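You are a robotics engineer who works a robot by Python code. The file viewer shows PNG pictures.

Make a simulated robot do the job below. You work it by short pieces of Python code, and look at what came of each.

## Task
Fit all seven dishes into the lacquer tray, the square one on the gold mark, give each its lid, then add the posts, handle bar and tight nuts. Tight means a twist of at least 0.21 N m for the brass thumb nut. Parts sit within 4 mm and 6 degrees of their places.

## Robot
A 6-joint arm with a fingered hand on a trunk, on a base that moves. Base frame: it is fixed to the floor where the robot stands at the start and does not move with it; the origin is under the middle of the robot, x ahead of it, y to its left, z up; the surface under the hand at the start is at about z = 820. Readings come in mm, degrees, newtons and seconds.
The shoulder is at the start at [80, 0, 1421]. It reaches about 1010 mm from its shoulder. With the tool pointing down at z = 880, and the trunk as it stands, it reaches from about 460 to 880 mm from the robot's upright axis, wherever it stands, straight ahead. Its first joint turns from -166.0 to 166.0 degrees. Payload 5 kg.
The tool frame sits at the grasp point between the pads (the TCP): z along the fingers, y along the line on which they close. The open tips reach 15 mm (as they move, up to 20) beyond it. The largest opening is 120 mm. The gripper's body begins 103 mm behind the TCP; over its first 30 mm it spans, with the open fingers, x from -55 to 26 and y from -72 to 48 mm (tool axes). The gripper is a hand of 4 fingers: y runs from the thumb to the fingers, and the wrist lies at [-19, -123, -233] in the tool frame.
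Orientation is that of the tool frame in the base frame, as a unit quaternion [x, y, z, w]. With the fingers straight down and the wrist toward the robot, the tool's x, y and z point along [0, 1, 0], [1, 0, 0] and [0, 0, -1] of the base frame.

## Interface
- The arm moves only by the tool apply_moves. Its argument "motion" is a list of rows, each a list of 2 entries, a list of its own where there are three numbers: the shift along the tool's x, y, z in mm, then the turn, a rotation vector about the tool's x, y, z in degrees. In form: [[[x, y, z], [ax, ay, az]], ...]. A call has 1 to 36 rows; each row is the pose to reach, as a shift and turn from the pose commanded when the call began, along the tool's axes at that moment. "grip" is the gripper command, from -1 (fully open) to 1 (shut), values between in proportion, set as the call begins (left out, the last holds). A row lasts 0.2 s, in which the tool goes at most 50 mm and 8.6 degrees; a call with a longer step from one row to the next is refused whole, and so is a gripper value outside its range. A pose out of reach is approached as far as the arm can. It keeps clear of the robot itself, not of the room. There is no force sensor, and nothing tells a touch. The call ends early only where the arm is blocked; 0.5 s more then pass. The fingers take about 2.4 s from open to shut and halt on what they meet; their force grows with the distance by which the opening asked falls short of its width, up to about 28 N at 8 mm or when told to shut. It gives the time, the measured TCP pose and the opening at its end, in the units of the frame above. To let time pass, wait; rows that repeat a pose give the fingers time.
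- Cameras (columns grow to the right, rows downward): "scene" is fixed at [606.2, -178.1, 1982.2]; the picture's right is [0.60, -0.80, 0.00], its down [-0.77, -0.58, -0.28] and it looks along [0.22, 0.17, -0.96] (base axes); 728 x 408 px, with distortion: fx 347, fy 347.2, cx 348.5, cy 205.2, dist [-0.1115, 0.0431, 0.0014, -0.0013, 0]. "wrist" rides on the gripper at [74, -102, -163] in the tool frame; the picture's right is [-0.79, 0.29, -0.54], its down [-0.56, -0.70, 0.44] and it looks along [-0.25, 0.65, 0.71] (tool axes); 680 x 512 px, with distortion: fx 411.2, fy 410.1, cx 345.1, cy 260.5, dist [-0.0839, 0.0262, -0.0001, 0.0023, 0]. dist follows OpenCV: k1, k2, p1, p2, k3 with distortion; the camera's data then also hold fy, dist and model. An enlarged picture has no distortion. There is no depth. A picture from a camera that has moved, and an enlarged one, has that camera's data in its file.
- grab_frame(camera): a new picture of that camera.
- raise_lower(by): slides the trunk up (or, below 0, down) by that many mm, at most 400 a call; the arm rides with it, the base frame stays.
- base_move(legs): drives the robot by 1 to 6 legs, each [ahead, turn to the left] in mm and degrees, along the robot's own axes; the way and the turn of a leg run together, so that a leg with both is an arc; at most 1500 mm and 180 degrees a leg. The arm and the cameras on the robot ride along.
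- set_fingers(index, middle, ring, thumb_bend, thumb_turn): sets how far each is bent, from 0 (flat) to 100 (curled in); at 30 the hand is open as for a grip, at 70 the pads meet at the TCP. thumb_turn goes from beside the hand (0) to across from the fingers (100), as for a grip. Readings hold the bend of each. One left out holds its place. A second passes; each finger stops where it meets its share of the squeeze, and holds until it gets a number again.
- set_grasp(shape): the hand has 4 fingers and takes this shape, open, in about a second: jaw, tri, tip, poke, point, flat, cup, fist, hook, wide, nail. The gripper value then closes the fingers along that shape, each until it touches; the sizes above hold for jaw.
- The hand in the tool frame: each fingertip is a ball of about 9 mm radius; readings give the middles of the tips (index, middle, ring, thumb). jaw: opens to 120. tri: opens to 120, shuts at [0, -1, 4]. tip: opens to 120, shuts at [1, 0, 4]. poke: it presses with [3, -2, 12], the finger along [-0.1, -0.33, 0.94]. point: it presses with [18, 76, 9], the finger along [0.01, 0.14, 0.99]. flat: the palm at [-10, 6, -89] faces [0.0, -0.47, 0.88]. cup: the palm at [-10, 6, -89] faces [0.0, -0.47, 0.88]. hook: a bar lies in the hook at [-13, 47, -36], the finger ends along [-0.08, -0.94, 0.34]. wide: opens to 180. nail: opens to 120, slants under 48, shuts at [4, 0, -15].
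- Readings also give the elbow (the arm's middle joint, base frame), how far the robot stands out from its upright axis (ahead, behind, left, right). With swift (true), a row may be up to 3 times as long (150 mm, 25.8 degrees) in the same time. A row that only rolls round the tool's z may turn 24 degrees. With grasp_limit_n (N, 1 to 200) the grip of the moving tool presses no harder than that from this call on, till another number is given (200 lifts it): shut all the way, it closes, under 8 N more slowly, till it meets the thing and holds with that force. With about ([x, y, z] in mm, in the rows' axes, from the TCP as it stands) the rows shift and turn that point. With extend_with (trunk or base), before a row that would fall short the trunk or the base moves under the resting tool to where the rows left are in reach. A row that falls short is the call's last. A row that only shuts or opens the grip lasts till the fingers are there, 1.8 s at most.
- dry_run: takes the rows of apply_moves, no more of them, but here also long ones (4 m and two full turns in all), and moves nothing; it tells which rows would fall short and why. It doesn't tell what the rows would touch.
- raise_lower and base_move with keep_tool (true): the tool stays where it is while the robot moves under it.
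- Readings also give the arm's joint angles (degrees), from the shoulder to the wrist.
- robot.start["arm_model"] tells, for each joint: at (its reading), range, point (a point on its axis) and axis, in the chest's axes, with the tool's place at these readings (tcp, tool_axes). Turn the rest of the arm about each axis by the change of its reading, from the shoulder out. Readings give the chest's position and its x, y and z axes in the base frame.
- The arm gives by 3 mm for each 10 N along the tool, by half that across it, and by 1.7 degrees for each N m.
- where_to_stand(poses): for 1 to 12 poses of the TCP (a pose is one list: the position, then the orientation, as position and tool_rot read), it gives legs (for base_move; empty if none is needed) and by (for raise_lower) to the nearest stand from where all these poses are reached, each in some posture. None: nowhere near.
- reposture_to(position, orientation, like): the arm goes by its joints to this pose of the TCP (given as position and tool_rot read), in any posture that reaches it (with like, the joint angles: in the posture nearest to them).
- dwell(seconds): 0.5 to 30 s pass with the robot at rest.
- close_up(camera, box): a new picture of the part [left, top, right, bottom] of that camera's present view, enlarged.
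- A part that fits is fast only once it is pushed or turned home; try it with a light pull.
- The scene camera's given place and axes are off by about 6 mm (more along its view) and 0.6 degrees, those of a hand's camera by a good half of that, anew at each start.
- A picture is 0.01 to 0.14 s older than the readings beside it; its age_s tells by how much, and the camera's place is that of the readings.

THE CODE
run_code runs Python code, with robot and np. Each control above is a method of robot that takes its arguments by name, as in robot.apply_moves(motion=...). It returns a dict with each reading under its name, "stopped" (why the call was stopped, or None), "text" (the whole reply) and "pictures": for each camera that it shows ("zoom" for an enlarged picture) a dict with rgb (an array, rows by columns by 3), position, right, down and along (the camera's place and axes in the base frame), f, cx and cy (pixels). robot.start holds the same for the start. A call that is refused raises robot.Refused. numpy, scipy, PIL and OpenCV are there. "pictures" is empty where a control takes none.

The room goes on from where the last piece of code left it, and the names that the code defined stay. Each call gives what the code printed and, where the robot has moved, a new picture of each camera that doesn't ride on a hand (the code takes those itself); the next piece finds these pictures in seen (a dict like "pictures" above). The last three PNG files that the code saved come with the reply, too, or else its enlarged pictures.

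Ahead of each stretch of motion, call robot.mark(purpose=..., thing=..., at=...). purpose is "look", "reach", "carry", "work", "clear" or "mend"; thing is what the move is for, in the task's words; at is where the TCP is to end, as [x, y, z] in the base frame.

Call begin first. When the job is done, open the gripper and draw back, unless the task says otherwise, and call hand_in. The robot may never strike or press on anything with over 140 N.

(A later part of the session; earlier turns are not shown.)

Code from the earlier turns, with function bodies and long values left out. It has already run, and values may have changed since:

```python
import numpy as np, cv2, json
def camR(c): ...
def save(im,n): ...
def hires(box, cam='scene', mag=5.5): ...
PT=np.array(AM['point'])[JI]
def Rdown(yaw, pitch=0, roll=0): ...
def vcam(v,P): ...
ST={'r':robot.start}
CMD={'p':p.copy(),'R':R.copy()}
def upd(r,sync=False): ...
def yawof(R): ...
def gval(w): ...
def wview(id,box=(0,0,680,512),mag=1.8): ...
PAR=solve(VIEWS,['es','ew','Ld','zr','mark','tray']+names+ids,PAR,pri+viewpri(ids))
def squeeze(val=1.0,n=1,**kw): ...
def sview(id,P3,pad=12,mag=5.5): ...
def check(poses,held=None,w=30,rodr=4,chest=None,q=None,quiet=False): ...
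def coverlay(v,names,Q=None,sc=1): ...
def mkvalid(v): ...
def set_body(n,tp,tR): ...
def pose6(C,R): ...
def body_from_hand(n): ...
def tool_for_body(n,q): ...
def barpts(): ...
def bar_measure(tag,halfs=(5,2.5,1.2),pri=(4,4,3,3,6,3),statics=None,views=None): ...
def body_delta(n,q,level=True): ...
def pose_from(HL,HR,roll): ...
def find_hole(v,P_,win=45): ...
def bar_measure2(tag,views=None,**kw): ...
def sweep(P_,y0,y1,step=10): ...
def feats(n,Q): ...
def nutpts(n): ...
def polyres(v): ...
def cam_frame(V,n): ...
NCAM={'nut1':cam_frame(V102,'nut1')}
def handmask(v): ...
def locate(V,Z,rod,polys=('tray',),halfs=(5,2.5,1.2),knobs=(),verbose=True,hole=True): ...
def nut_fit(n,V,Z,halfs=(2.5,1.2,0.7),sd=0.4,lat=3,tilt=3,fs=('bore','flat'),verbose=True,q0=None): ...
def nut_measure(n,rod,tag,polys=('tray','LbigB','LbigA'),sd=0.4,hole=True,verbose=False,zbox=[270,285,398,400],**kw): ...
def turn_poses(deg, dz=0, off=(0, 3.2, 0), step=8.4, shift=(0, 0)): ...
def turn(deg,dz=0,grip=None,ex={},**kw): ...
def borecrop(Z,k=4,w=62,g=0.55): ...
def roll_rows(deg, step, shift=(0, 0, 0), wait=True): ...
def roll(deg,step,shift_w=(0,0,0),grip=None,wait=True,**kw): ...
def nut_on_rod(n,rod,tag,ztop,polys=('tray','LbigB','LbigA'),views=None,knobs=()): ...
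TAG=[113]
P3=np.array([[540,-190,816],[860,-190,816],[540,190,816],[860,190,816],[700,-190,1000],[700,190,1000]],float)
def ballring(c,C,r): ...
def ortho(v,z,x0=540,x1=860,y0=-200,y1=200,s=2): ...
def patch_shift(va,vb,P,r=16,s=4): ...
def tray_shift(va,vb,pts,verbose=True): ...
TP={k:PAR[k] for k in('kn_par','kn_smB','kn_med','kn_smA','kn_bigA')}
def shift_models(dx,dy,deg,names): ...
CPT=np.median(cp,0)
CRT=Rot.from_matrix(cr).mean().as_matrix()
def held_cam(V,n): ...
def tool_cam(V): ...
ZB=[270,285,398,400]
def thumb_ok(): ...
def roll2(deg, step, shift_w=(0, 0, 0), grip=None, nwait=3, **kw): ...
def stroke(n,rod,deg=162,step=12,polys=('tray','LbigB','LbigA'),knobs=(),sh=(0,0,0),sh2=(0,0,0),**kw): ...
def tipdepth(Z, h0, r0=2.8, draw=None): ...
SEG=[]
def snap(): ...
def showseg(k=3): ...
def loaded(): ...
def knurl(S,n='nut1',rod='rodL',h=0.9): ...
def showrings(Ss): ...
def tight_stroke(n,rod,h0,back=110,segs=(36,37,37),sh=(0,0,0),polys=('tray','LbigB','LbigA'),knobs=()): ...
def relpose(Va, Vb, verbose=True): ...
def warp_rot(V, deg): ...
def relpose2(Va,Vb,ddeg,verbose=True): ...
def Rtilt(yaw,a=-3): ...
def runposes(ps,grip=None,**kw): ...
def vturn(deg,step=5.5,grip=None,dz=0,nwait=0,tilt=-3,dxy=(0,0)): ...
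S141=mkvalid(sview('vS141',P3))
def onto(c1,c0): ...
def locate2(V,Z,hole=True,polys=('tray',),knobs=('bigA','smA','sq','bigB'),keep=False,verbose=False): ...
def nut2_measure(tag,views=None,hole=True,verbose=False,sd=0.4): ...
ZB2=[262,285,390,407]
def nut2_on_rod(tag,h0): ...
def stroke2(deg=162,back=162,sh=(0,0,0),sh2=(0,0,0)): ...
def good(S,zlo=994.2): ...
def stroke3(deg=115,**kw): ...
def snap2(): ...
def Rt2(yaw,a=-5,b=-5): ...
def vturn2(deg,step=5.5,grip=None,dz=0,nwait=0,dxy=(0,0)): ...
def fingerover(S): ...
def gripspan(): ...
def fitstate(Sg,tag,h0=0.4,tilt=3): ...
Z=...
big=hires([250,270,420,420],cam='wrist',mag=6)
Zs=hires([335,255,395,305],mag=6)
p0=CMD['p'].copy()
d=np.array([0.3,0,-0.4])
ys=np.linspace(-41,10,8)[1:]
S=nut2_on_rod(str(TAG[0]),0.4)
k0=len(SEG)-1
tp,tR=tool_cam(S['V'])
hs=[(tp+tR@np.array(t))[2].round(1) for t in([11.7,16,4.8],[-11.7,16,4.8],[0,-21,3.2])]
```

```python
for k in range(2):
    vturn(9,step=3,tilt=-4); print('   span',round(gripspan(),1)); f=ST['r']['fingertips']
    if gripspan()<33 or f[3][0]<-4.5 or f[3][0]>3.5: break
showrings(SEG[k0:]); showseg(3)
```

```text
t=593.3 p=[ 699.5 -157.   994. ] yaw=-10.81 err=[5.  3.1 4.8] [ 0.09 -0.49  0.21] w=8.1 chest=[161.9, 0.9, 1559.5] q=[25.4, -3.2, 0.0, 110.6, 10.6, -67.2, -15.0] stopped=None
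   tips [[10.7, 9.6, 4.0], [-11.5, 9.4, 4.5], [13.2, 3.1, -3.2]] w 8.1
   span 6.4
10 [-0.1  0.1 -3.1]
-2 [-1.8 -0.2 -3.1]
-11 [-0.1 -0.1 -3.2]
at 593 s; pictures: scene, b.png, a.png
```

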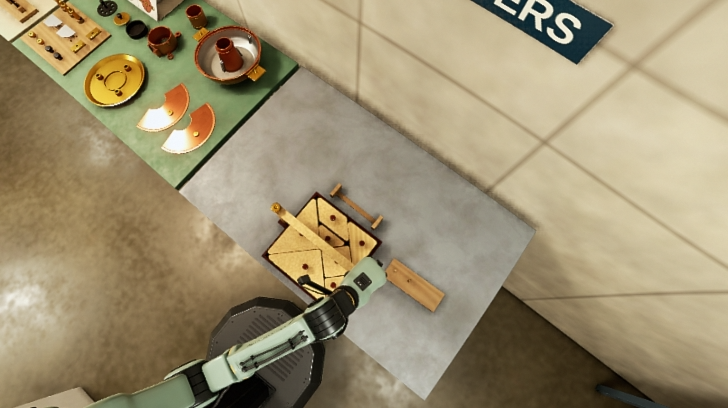

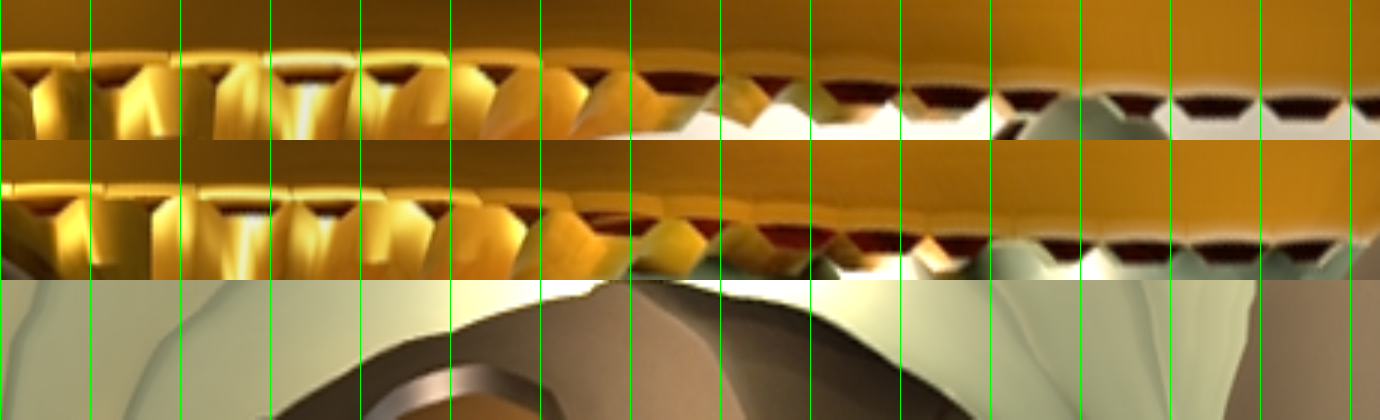

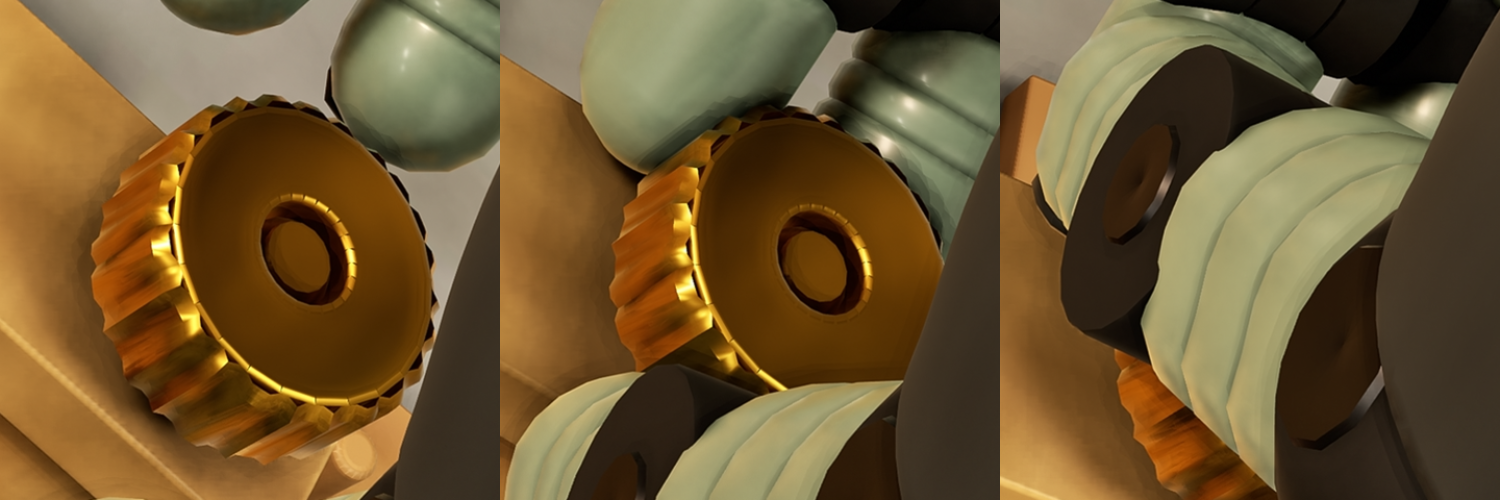

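```python
r=squeeze(gval(42)); snap(); SEG[-1]['yaw']=ST['yaw']; relpose2(SEG[-2]['V'],SEG[-1]['V'],0)
showrings([SEG[k0],SEG[k0+1],SEG[-1]]); save(np.concatenate([fingerover(SEG[-2]),fingerover(SEG[-1])],1),'a.png')
```

```text
t=594.8 p=[ 696.2 -160.7  991.3] yaw=-10.89 err=[ 1.7 -0.6  2.1] [ 0.05 -0.08  0.11] w=43.3 chest=[159.8, -0.6, 1560.8] q=[25.8, -3.4, 0.0, 110.5, 10.4, -67.3, -15.4] stopped=None
[[12.2, 30.0, 5.1], [-10.9, 30.0, 4.0], [-32.8, -8.2, -66.5], [-0.2, -33.1, 4.5]] [56.0, 56.0, 95.0, 55.0, 100.0]
   tips [[12.2, 30.0, 5.1], [-10.9, 30.0, 4.0], [-0.2, -33.1, 4.5]] w 43.3
173 dTCP [-5.28 -3.48 -2.54] drot [-0.313  0.442 -0.326] excess -0.326 res 0.36
10 [-0.1  0.1 -3.1]
-2 [-1.8 -0.2 -3.1]
-11 [-1.1  0.5 -3.1]
at 595 s; pictures: scene, b.png, a.png
```

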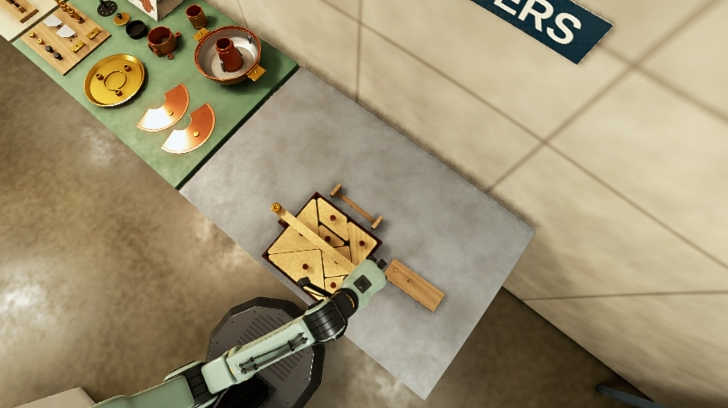

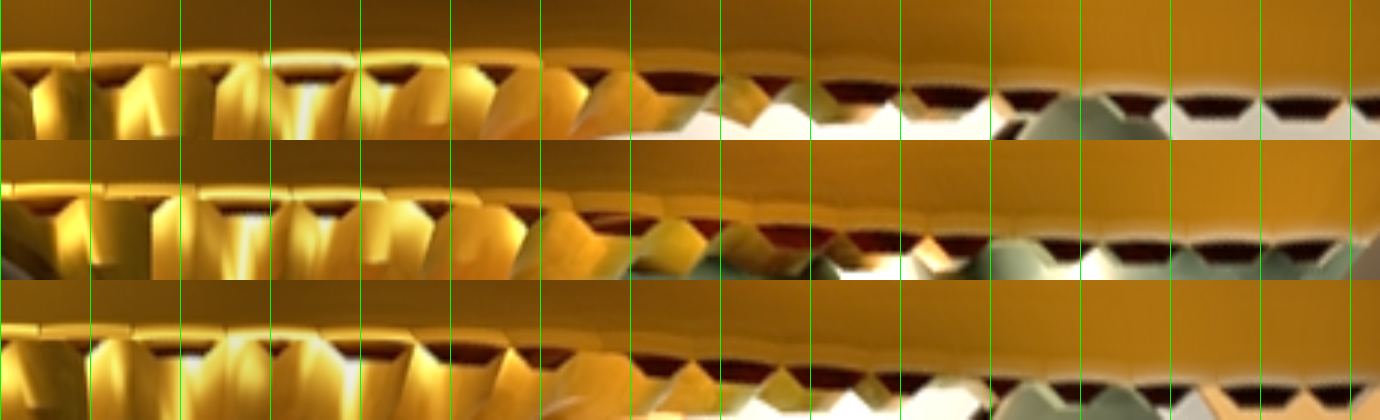

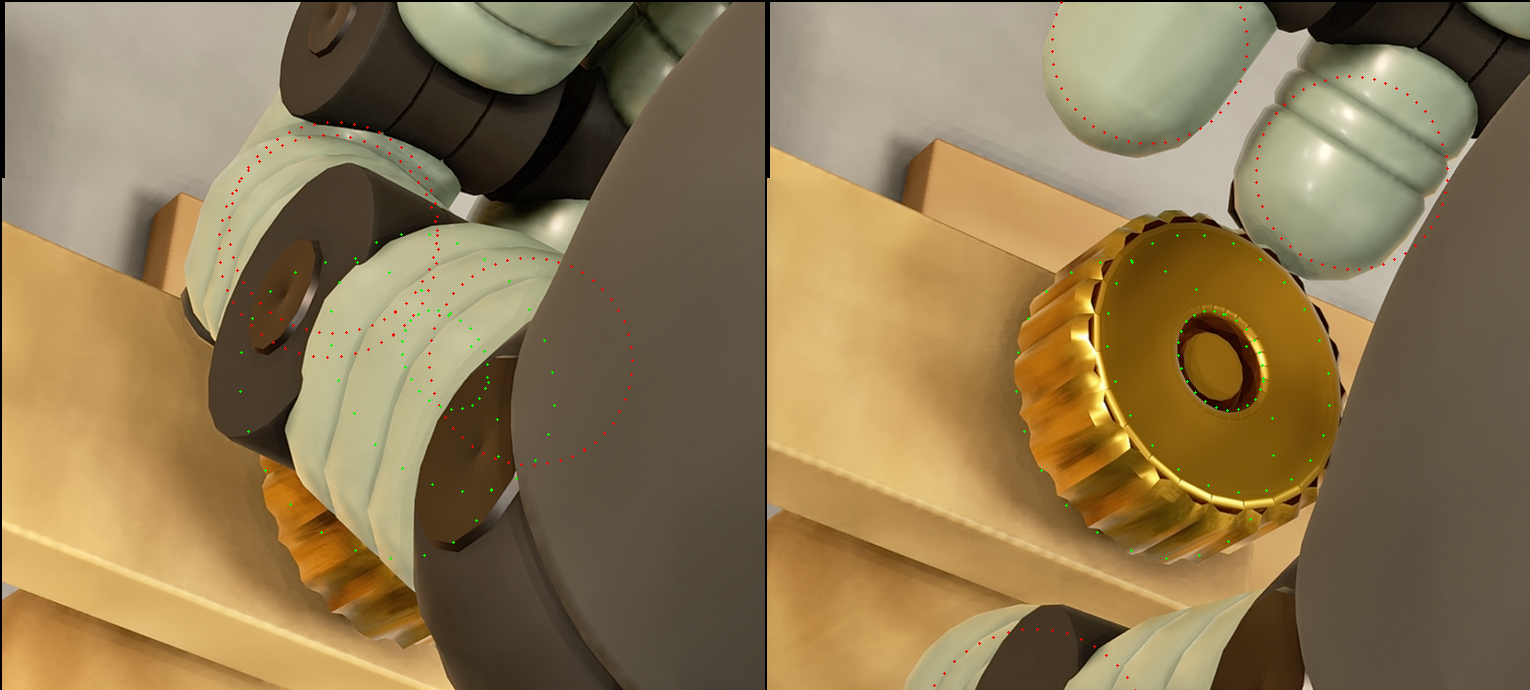

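```python
robot.mark(purpose='mend',thing='brass thumb nut',at=[695.0,-160.3,990.5])
p0=CMD['p'].copy(); print(p0)
r=runposes([(p0+[0,0,10],Rtilt(-8,-3)),(p0+[0,0,26],Rtilt(-1,-1.5)),(p0+[0,0,36],Rdown(6))])
r=robot.set_grasp(shape='tip'); upd(r); print(r['fingertips'],r['bend'])
p1=CMD['p'].copy()
r=runposes([(p1+[0,0,-1],Rdown(11)),(p1+[0,0,-2],Rdown(16)),(p1+[0,0,-4],Rdown(20)),(p1+[0,0,-6],Rdown(23)),(p1+[0,0,-9],Rdown(25)),(p1+[0,0,-12],Rdown(25)),(p1+[0,0,-14],Rdown(25))],grip=gval(42)); ST['yaw']=25
print(r['fingertips'],r['bend'])
V171=mkvalid(wview('vW171')); save(V171['c']['rgb'],'a.png')
```

```text
[ 694.52107012 -160.14787044  989.2       ]
t=595.8 p=[ 696.4 -160.  1026.4] yaw=6.16 err=[1.9 0.1 1.2] [-0.06 -0.41  0.16] w=42.8 chest=[160.4, 0.0, 1559.5] q=[29.9, 2.8, 0.0, 111.3, 21.0, -82.8, -32.8] stopped=None
t=596.7 p=[ 696.1 -160.1 1026.4] yaw=6.00 err=[1.6 0.  1.2] [ 0.02 -0.32  0.  ] w=119.4 chest=[159.9, 0.4, 1559.5] q=[29.9, 2.9, 0.0, 111.2, 21.0, -82.8, -32.6] stopped=None
[[2.1, 67.6, 2.6], [-12.4, -3.8, -52.1], [-32.8, -8.2, -66.5], [0.1, -69.2, 2.8]] [30.0, 91.0, 95.0, 30.0, 97.0]
t=598.6 p=[ 695.2 -160.8 1012.7] yaw=25.07 err=[ 0.7 -0.7  1.5] [-0.06 -0.1   0.07] w=41.8 chest=[160.0, 0.2, 1559.5] q=[33.1, 7.1, 0.0, 103.8, 30.7, -89.2, -52.6] stopped=None
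[[-0.1, 28.9, 5.2], [-11.6, -3.6, -56.3], [-33.3, -9.2, -65.0], [-0.2, -30.0, 2.8]] [56.0, 93.0, 95.0, 56.0, 100.0]
at 599 s; pictures: scene, a.png
```

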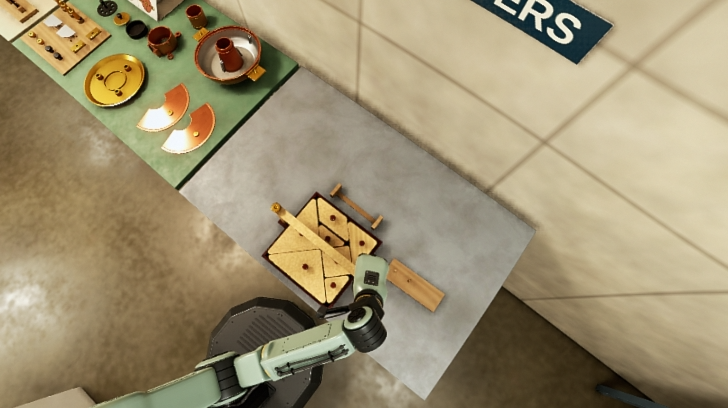

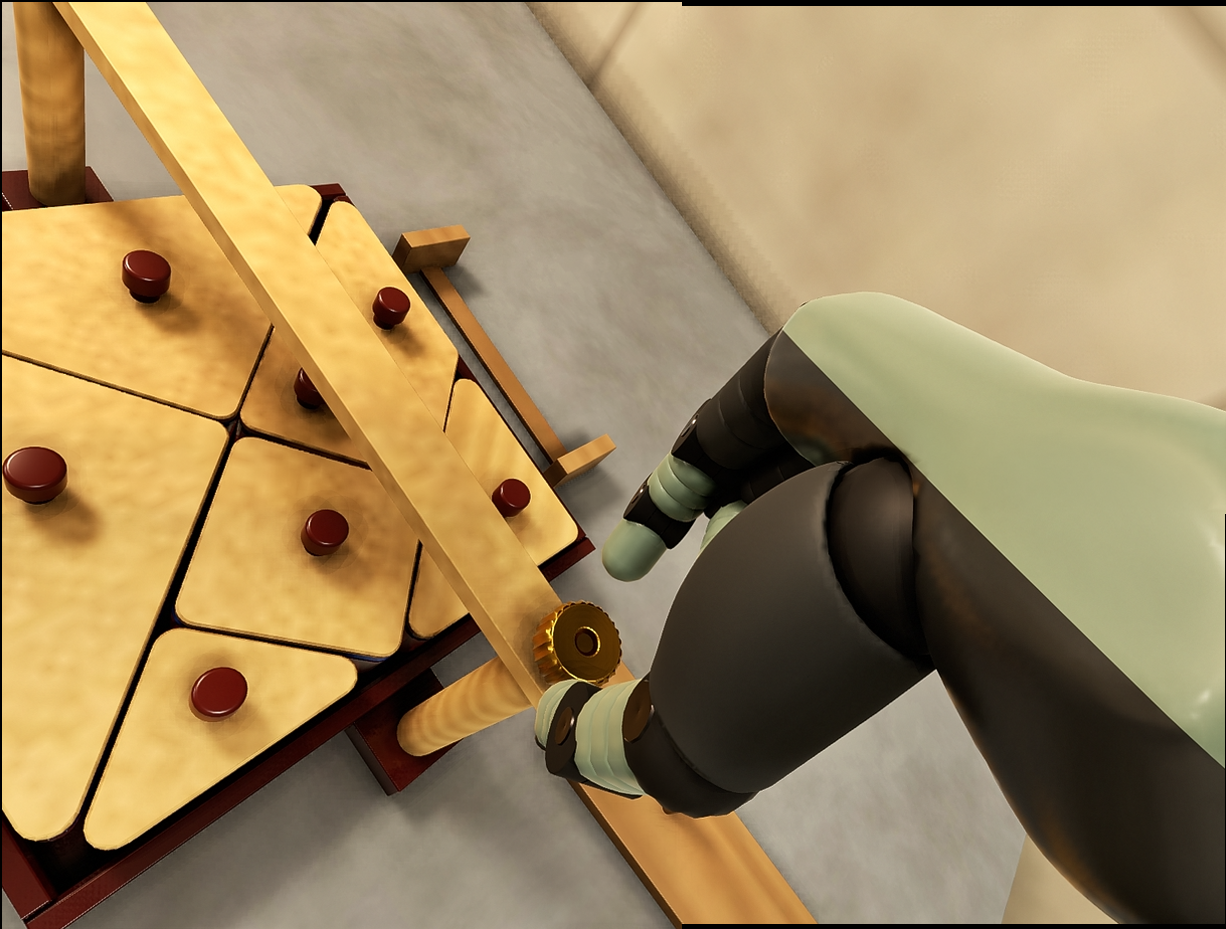

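```python
import inspect
g=robot.grab_frame(camera='wrist')
from PIL import Image
Image.fromarray(g['pictures']['wrist']['rgb']).resize((1360,1024)).save('a.png')
print(ZB2)
```

```text
[262, 285, 390, 407]
at 599 s; pictures: a.png
```

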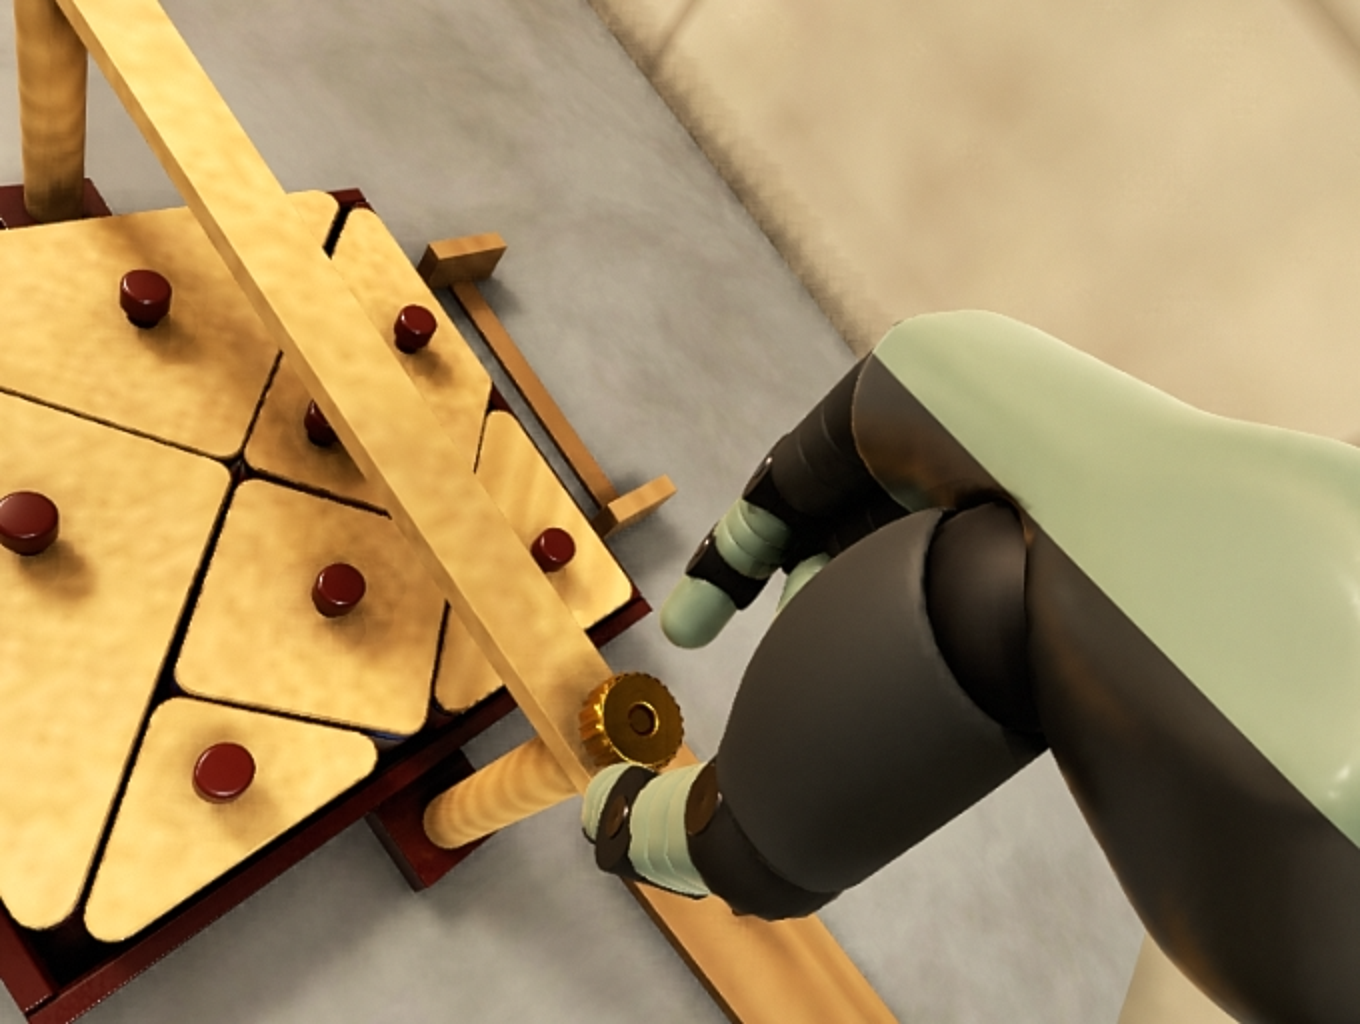

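```python
TAG[0]=172
S172=nut2_on_rod(str(TAG[0]),0.5); TAG[0]+=1
print([(round(s['yaw'],1), s.get('held')) for s in SEG[-14:]])
print(ZB)
```

```text
top-tip [ 0.53 -1.29  0.51] depth 0.86 held [-1.5  0.3 21.2] tcp [ 694.2 -159.9 1013.3] view [-2.9  1.7 -2.2 -0.4 -0.2 -0.1] [[-0.1, 28.9, 5.2], [-11.6, -3.6, -56.3], [-0.2, -30.0, 2.8]]
[(-14, array([-1.78507851, -0.82359929, -0.63715257])), (-22, array([ 3.84000942, -0.26203179, -0.50443103])), (-40, array([5.29664757, 3.00166872, 2.9101582 ])), (-40, array([ 1.28680761,  1.90283917, -0.69187217])), (12, array([-0.88240731,  1.87920686, -1.67195526])), (-2, array([-1.19234663,  2.57493156, -1.50326822])), (-15, array([-1.91712127,  2.03201631, -1.35926077])), (-28, array([-2.87031867,  0.77385385, -1.56372936])), (-41, array([-2.34832163,  0.14145924, -1.50190628])), (-41, array([ 0.14727055,  1.18126124, -1.80593911])), (10, array([-0.1341743 ,  0.06521722, -3.07566485])), (-2, array([-1.81653431, -0.18514032, -3.07402046])), (-11, array([-0.09581574, -0.05686165, -3.15591898])), (-11, array([-1.07619186,  0.45126453, -3.10961701]))]
[270, 285, 398, 400]
at 599 s; pictures: 2315_zoom.png, 2316_zoom.png, 2317_zoom.png
```

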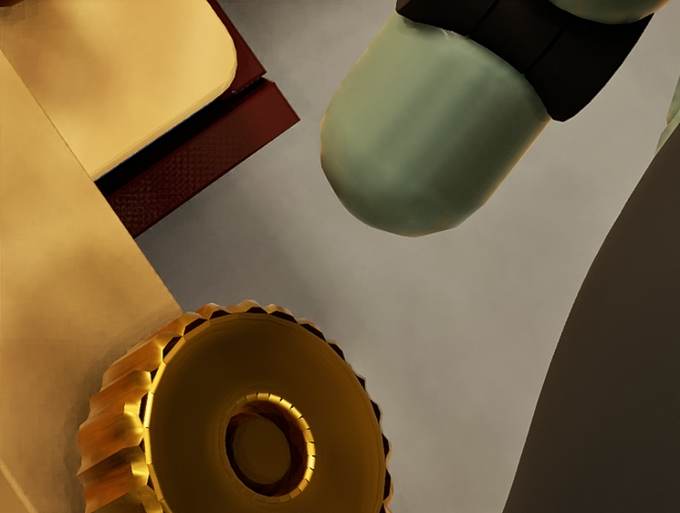

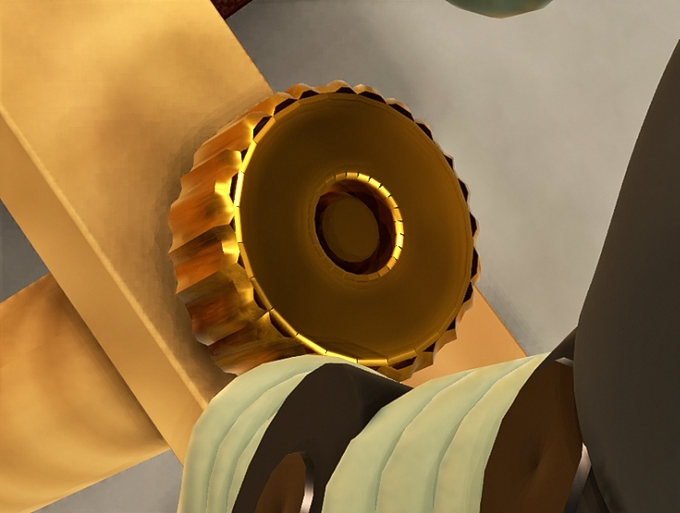

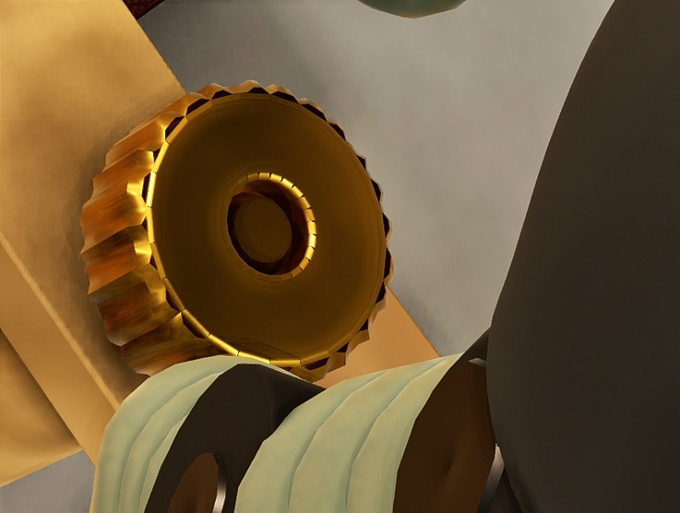

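```python
d=CMD['R']@np.array([-3.2,-0.4,22.4]); p=CMD['p']+d; print(p)
robot.mark(purpose='reach',thing='brass thumb nut',at=[float(x) for x in p])
p0=CMD['p'].copy(); R=CMD['R'].copy()
ps=[(p0+np.r_[d[:2]*min(1,a*2.5),d[2]*a],R) for a in (0.2,0.5,0.8,1.0)]
r=runposes(ps)
S173=nut2_on_rod(str(TAG[0]),0.5); TAG[0]+=1
XG=cam_frame(S173['V'],'nut2')[0]
snap(); SEG[-1]['yaw']=ST['yaw']
showrings(SEG[-1:])
save(fingerover(SEG[-1]),'a.png')
```

```text
[ 695.51092544 -163.21710266  988.8       ]
t=599.7 p=[ 696.5 -163.7  989.5] yaw=25.07 err=[ 1.  -0.5  0.7] [0.   0.   0.07] w=43.1 chest=[160.0, 0.3, 1559.5] q=[33.4, 6.8, 0.0, 100.3, 30.9, -86.0, -54.8] stopped=None
  top-tip [ 0.64 -1.11  0.54] depth 1.01 held [ 1.8  0.9 -1.8] tcp [ 695.4 -162.9  990.3] view [-0.7  0.7 -2.1 -0.5 -0.2 -0.1] [[-0.2, 29.1, 3.3], [-11.5, -4.8, -54.8], [0.5, -31.0, 3.1]]
   tips [[-0.2, 29.1, 3.3], [-11.5, -4.8, -54.8], [0.5, -31.0, 3.1]] w 43.1
25 [ 1.8  0.9 -1.8]
at 600 s; pictures: scene, b.png, a.png
```

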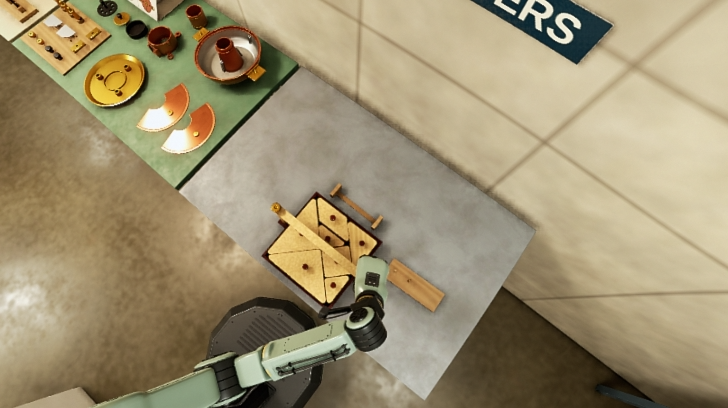

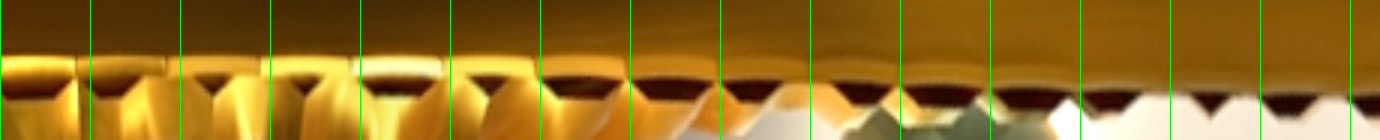

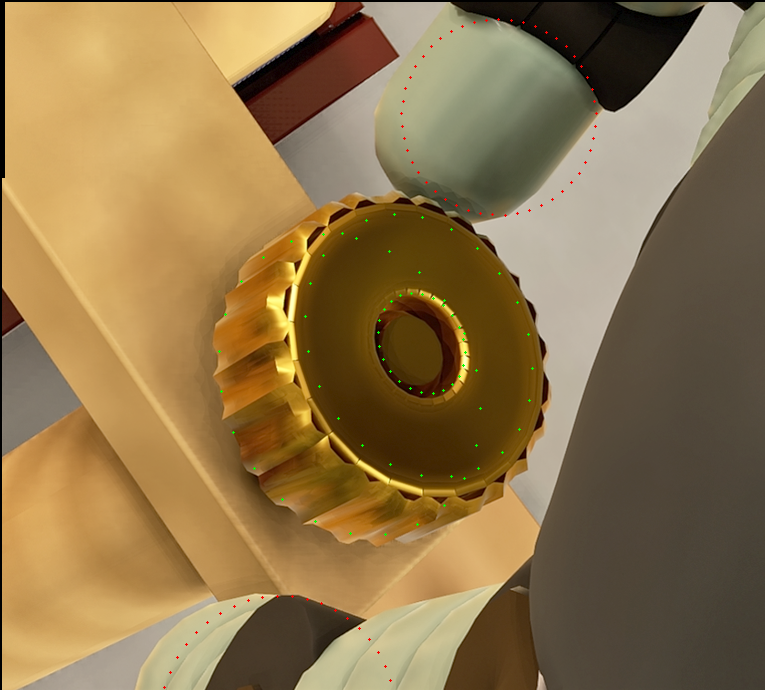

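```python
AX=CMD['p']+CMD['R']@np.array([1.8,0.9,0]); OFF=np.array([1.8,0.9,0.])
def aturn(deg,step=6.,grip=None,nwait=0,off=None,dz=0,snapit=True):
    global OFF
    y0=ST['yaw']; n=int(np.ceil(abs(deg)/step)); o0=OFF.copy(); o1=o0 if off is None else np.array(off,float)
    ps=[(CMD['p'].copy(),CMD['R'].copy())]*nwait
    z0=CMD['p'][2]
    for i in range(n):
        a=(i+1)/n; R=Rdown(y0-deg*a); p=AX-R@(o0+(o1-o0)*a); p[2]=z0+dz*a; ps.append((p,R))
    r=runposes(ps,grip); ST['yaw']=y0-deg; OFF=o1
    if snapit:
        snap(); SEG[-1]['yaw']=ST['yaw']; print('   bend',r['bend'])
    return r
robot.mark(purpose='work',thing='brass thumb nut',at=[float(x) for x in CMD['p']])
r=aturn(30,6,grip=1,nwait=1)
showrings(SEG[-2:])
save(fingerover(SEG[-1]),'a.png')
```

```text
Traceback (most recent call last):
  File "code44", line 4, in check
    em,cl,qs=_check(poses,held,w,rodr,chest,q,quiet)
             ~~~~~~^^^^^^^^^^^^^^^^^^^^^^^^^^^^^^^^^
  File "code16", line 57, in check
    q,e=ik(Rc.T@(p-ch),Rc.T@R,q); qs.append(q); emax=max(emax,e)
        ~~^^^^^^^^^^^^^^^^^^^^^^
  File "code8", line 19, in ik
    pp,RR,pts,axs=fk(q,True)
                  ~~^^^^^^^^
  File "code8", line 12, in fk
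    pts.append(R@PT[i]+t); axs.append(R@AX[i])
                                      ~^~~~~~
ValueError: matmul: Input operand 1 does not have enough dimensions (has 0, gufunc core with signature (n?,k),(k,m?)->(n?,m?) requires 1)
at 600 s; pictures: none, as the robot has not moved
```

```python
NAX=AX.copy()
print(robot.start['arm_model']); print(PT)
```

```text
{'at': [-44.64, 33.22, 0.0, 95.47, -25.37, -99.51, 33.78], 'range': [[-164.0, 164.0], [-66.0, 124.0], [0.0, 0.0], [2.0, 147.0], [-164.0, 164.0], [-115.0, 115.0], [-172.0, 172.0]], 'point': [[79.9, -0.2, 105.1], [79.9, -0.2, 0.1], [127.5, 46.8, -102.1], [261.7, 179.3, -319.3], [339.3, 256.0, -281.5], [467.6, 382.7, -136.9], [509.7, 382.7, -192.9]], 'axis': [[0.0001, 0.0001, -1.0], [0.7026, -0.7116, 0.0], [0.0, 0.0, 0.0], [0.7026, -0.7116, 0.0], [0.5553, 0.5483, 0.6253], [0.4442, -0.8312, 0.3343], [0.6017, 0.0003, -0.7987]], 'slides': [False, False, False, False, False, False, False], 'tcp': [590.5, 402.2, -370.0], 'tool_axes': [[-0.0001, 1.0, 0.0003], [1.0, 0.0001, -0.0002], [-0.0002, 0.0003, -1.0]]}
[[ 7.990e+01 -2.000e-01  1.051e+02]
 [ 7.990e+01 -2.000e-01  1.000e-01]
 [ 2.617e+02  1.793e+02 -3.193e+02]
 [ 3.393e+02  2.560e+02 -2.815e+02]
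 [ 4.676e+02  3.827e+02 -1.369e+02]
 [ 5.097e+02  3.827e+02 -1.929e+02]]
at 600 s; pictures: none, as the robot has not moved
```

```python
am=robot.start['arm_model']; AX=np.array([am['axis'][i] for i in (0,1,3,4,5,6)],float); AX/=np.linalg.norm(AX,axis=1)[:,None]
print(check([(CMD['p'],CMD['R'])],quiet=True))
def aturn(deg,step=6.,grip=None,nwait=0,off=None,dz=0,snapit=True):
    global OFF
    y0=ST['yaw']; n=int(np.ceil(abs(deg)/step)); o0=OFF.copy(); o1=o0 if off is None else np.array(off,float)
    ps=[(CMD['p'].copy(),CMD['R'].copy())]*nwait
    z0=CMD['p'][2]
    for i in range(n):
        a=(i+1)/n; R=Rdown(y0-deg*a); p=NAX-R@(o0+(o1-o0)*a); p[2]=z0+dz*a; ps.append((p,R))
    r=runposes(ps,grip); ST['yaw']=y0-deg; OFF=o1
    if snapit:
        snap(); SEG[-1]['yaw']=ST['yaw']; print('   bend',r['bend'])
    return r
print(NAX)
r=aturn(30,6,grip=1,nwait=1)
showrings(SEG[-2:])
save(fingerover(SEG[-1]),'a.png')
```

```text
(np.float64(0.0058183393280168616), np.float64(9.914099711309095), array([[ 33.56598468,   6.72919283, 100.22025806,  30.94154681,
        -86.10122836, -54.83316628]]))
[ 695.56588958 -161.20539221  988.8       ]
t=602.6 p=[ 699.8 -163.5  991.5] yaw=-4.94 err=[ 5.3 -0.6  2.7] [-0.11 -0.56  0.06] w=5.9 chest=[162.1, -0.8, 1559.8] q=[27.3, 0.2, 0.0, 108.3, 13.9, -73.4, -22.1] stopped=None
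   tips [[3.6, 1.5, 0.7], [-11.3, -0.9, -69.3], [-5.4, 7.4, -5.0]] w 5.9
   bend [72.0, 100.0, 100.0, 74.0, 100.0]
25 [ 1.8  0.9 -1.8]
-5 [ 0.3  0.3 -1.8]
at 603 s; pictures: scene, b.png, a.png
```

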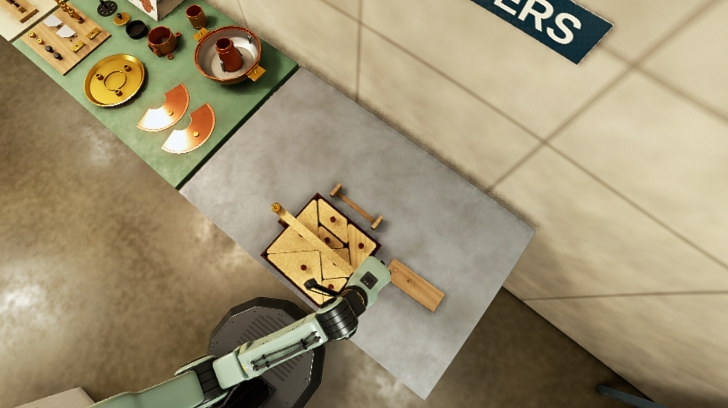

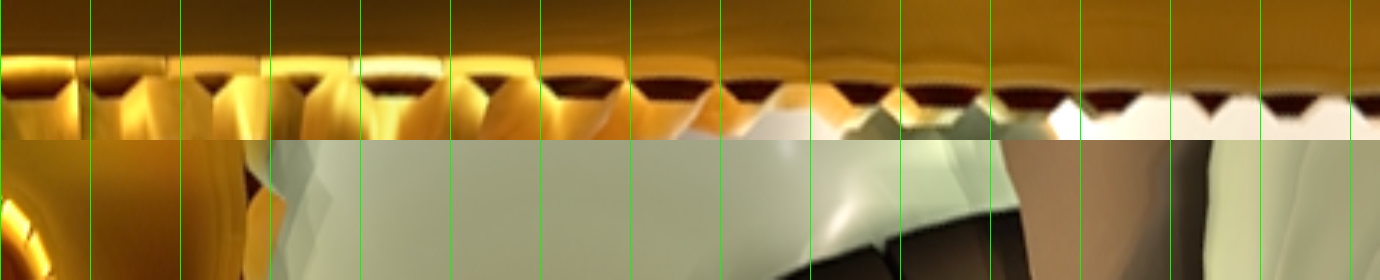

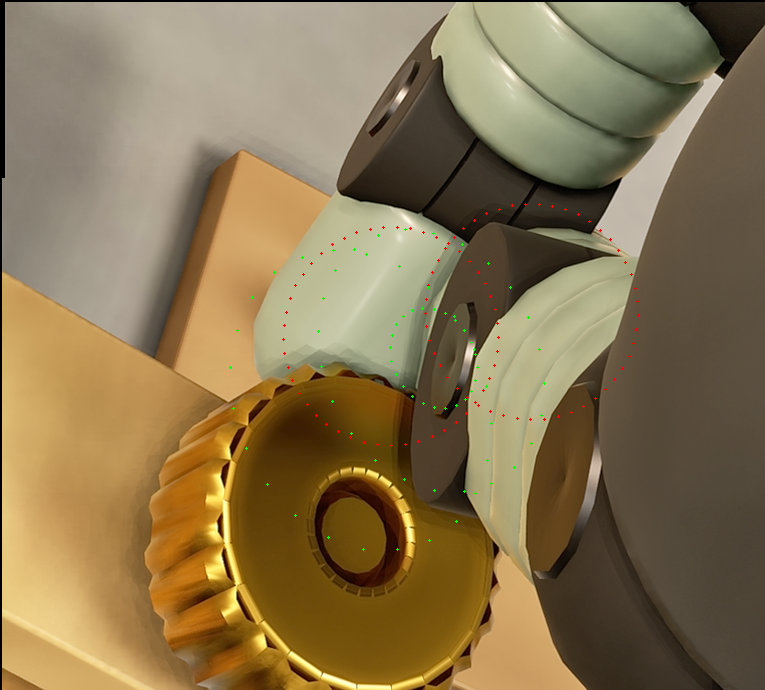

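```python
S175=sview('s175',P3)
try: print(tray_shift(S141,S175,TP))
except Exception as e: print('err',e)
g=robot.grab_frame(camera='wrist')
Image.fromarray(g['pictures']['wrist']['rgb']).resize((1360,1024)).save('a.png')
save(S175['c']['rgb'],'b.png')
```

```text
kn_par [-4.05 -3.86] 0.974
kn_smB [-5.13 -2.01] 0.965
kn_med [-7.5  -3.28] 0.962
kn_smA [-8.  2.] 0.265
kn_bigA [-4.59  1.49] 0.986
corner1 [3.09 8.  ] 0.374
corner2 [-8.   -3.84] 0.964
mid [-5.11  0.09] 0.944
mid2 [-6.98  1.12] 0.945
mid3 [-6.53 -2.17] 0.963
kn_bigB [-2.87 -1.38] 0.961
kn_sq [-7.07 -0.23] 0.6
corner3 [-0.86  2.73] 0.959
corner4 [-0.95 -4.88] 0.987
shift [-4.82 -0.76] rot -1.61 res 0.79
[-4.82245268 -0.75581187 -0.02801729]
at 603 s; pictures: a.png, b.png
```

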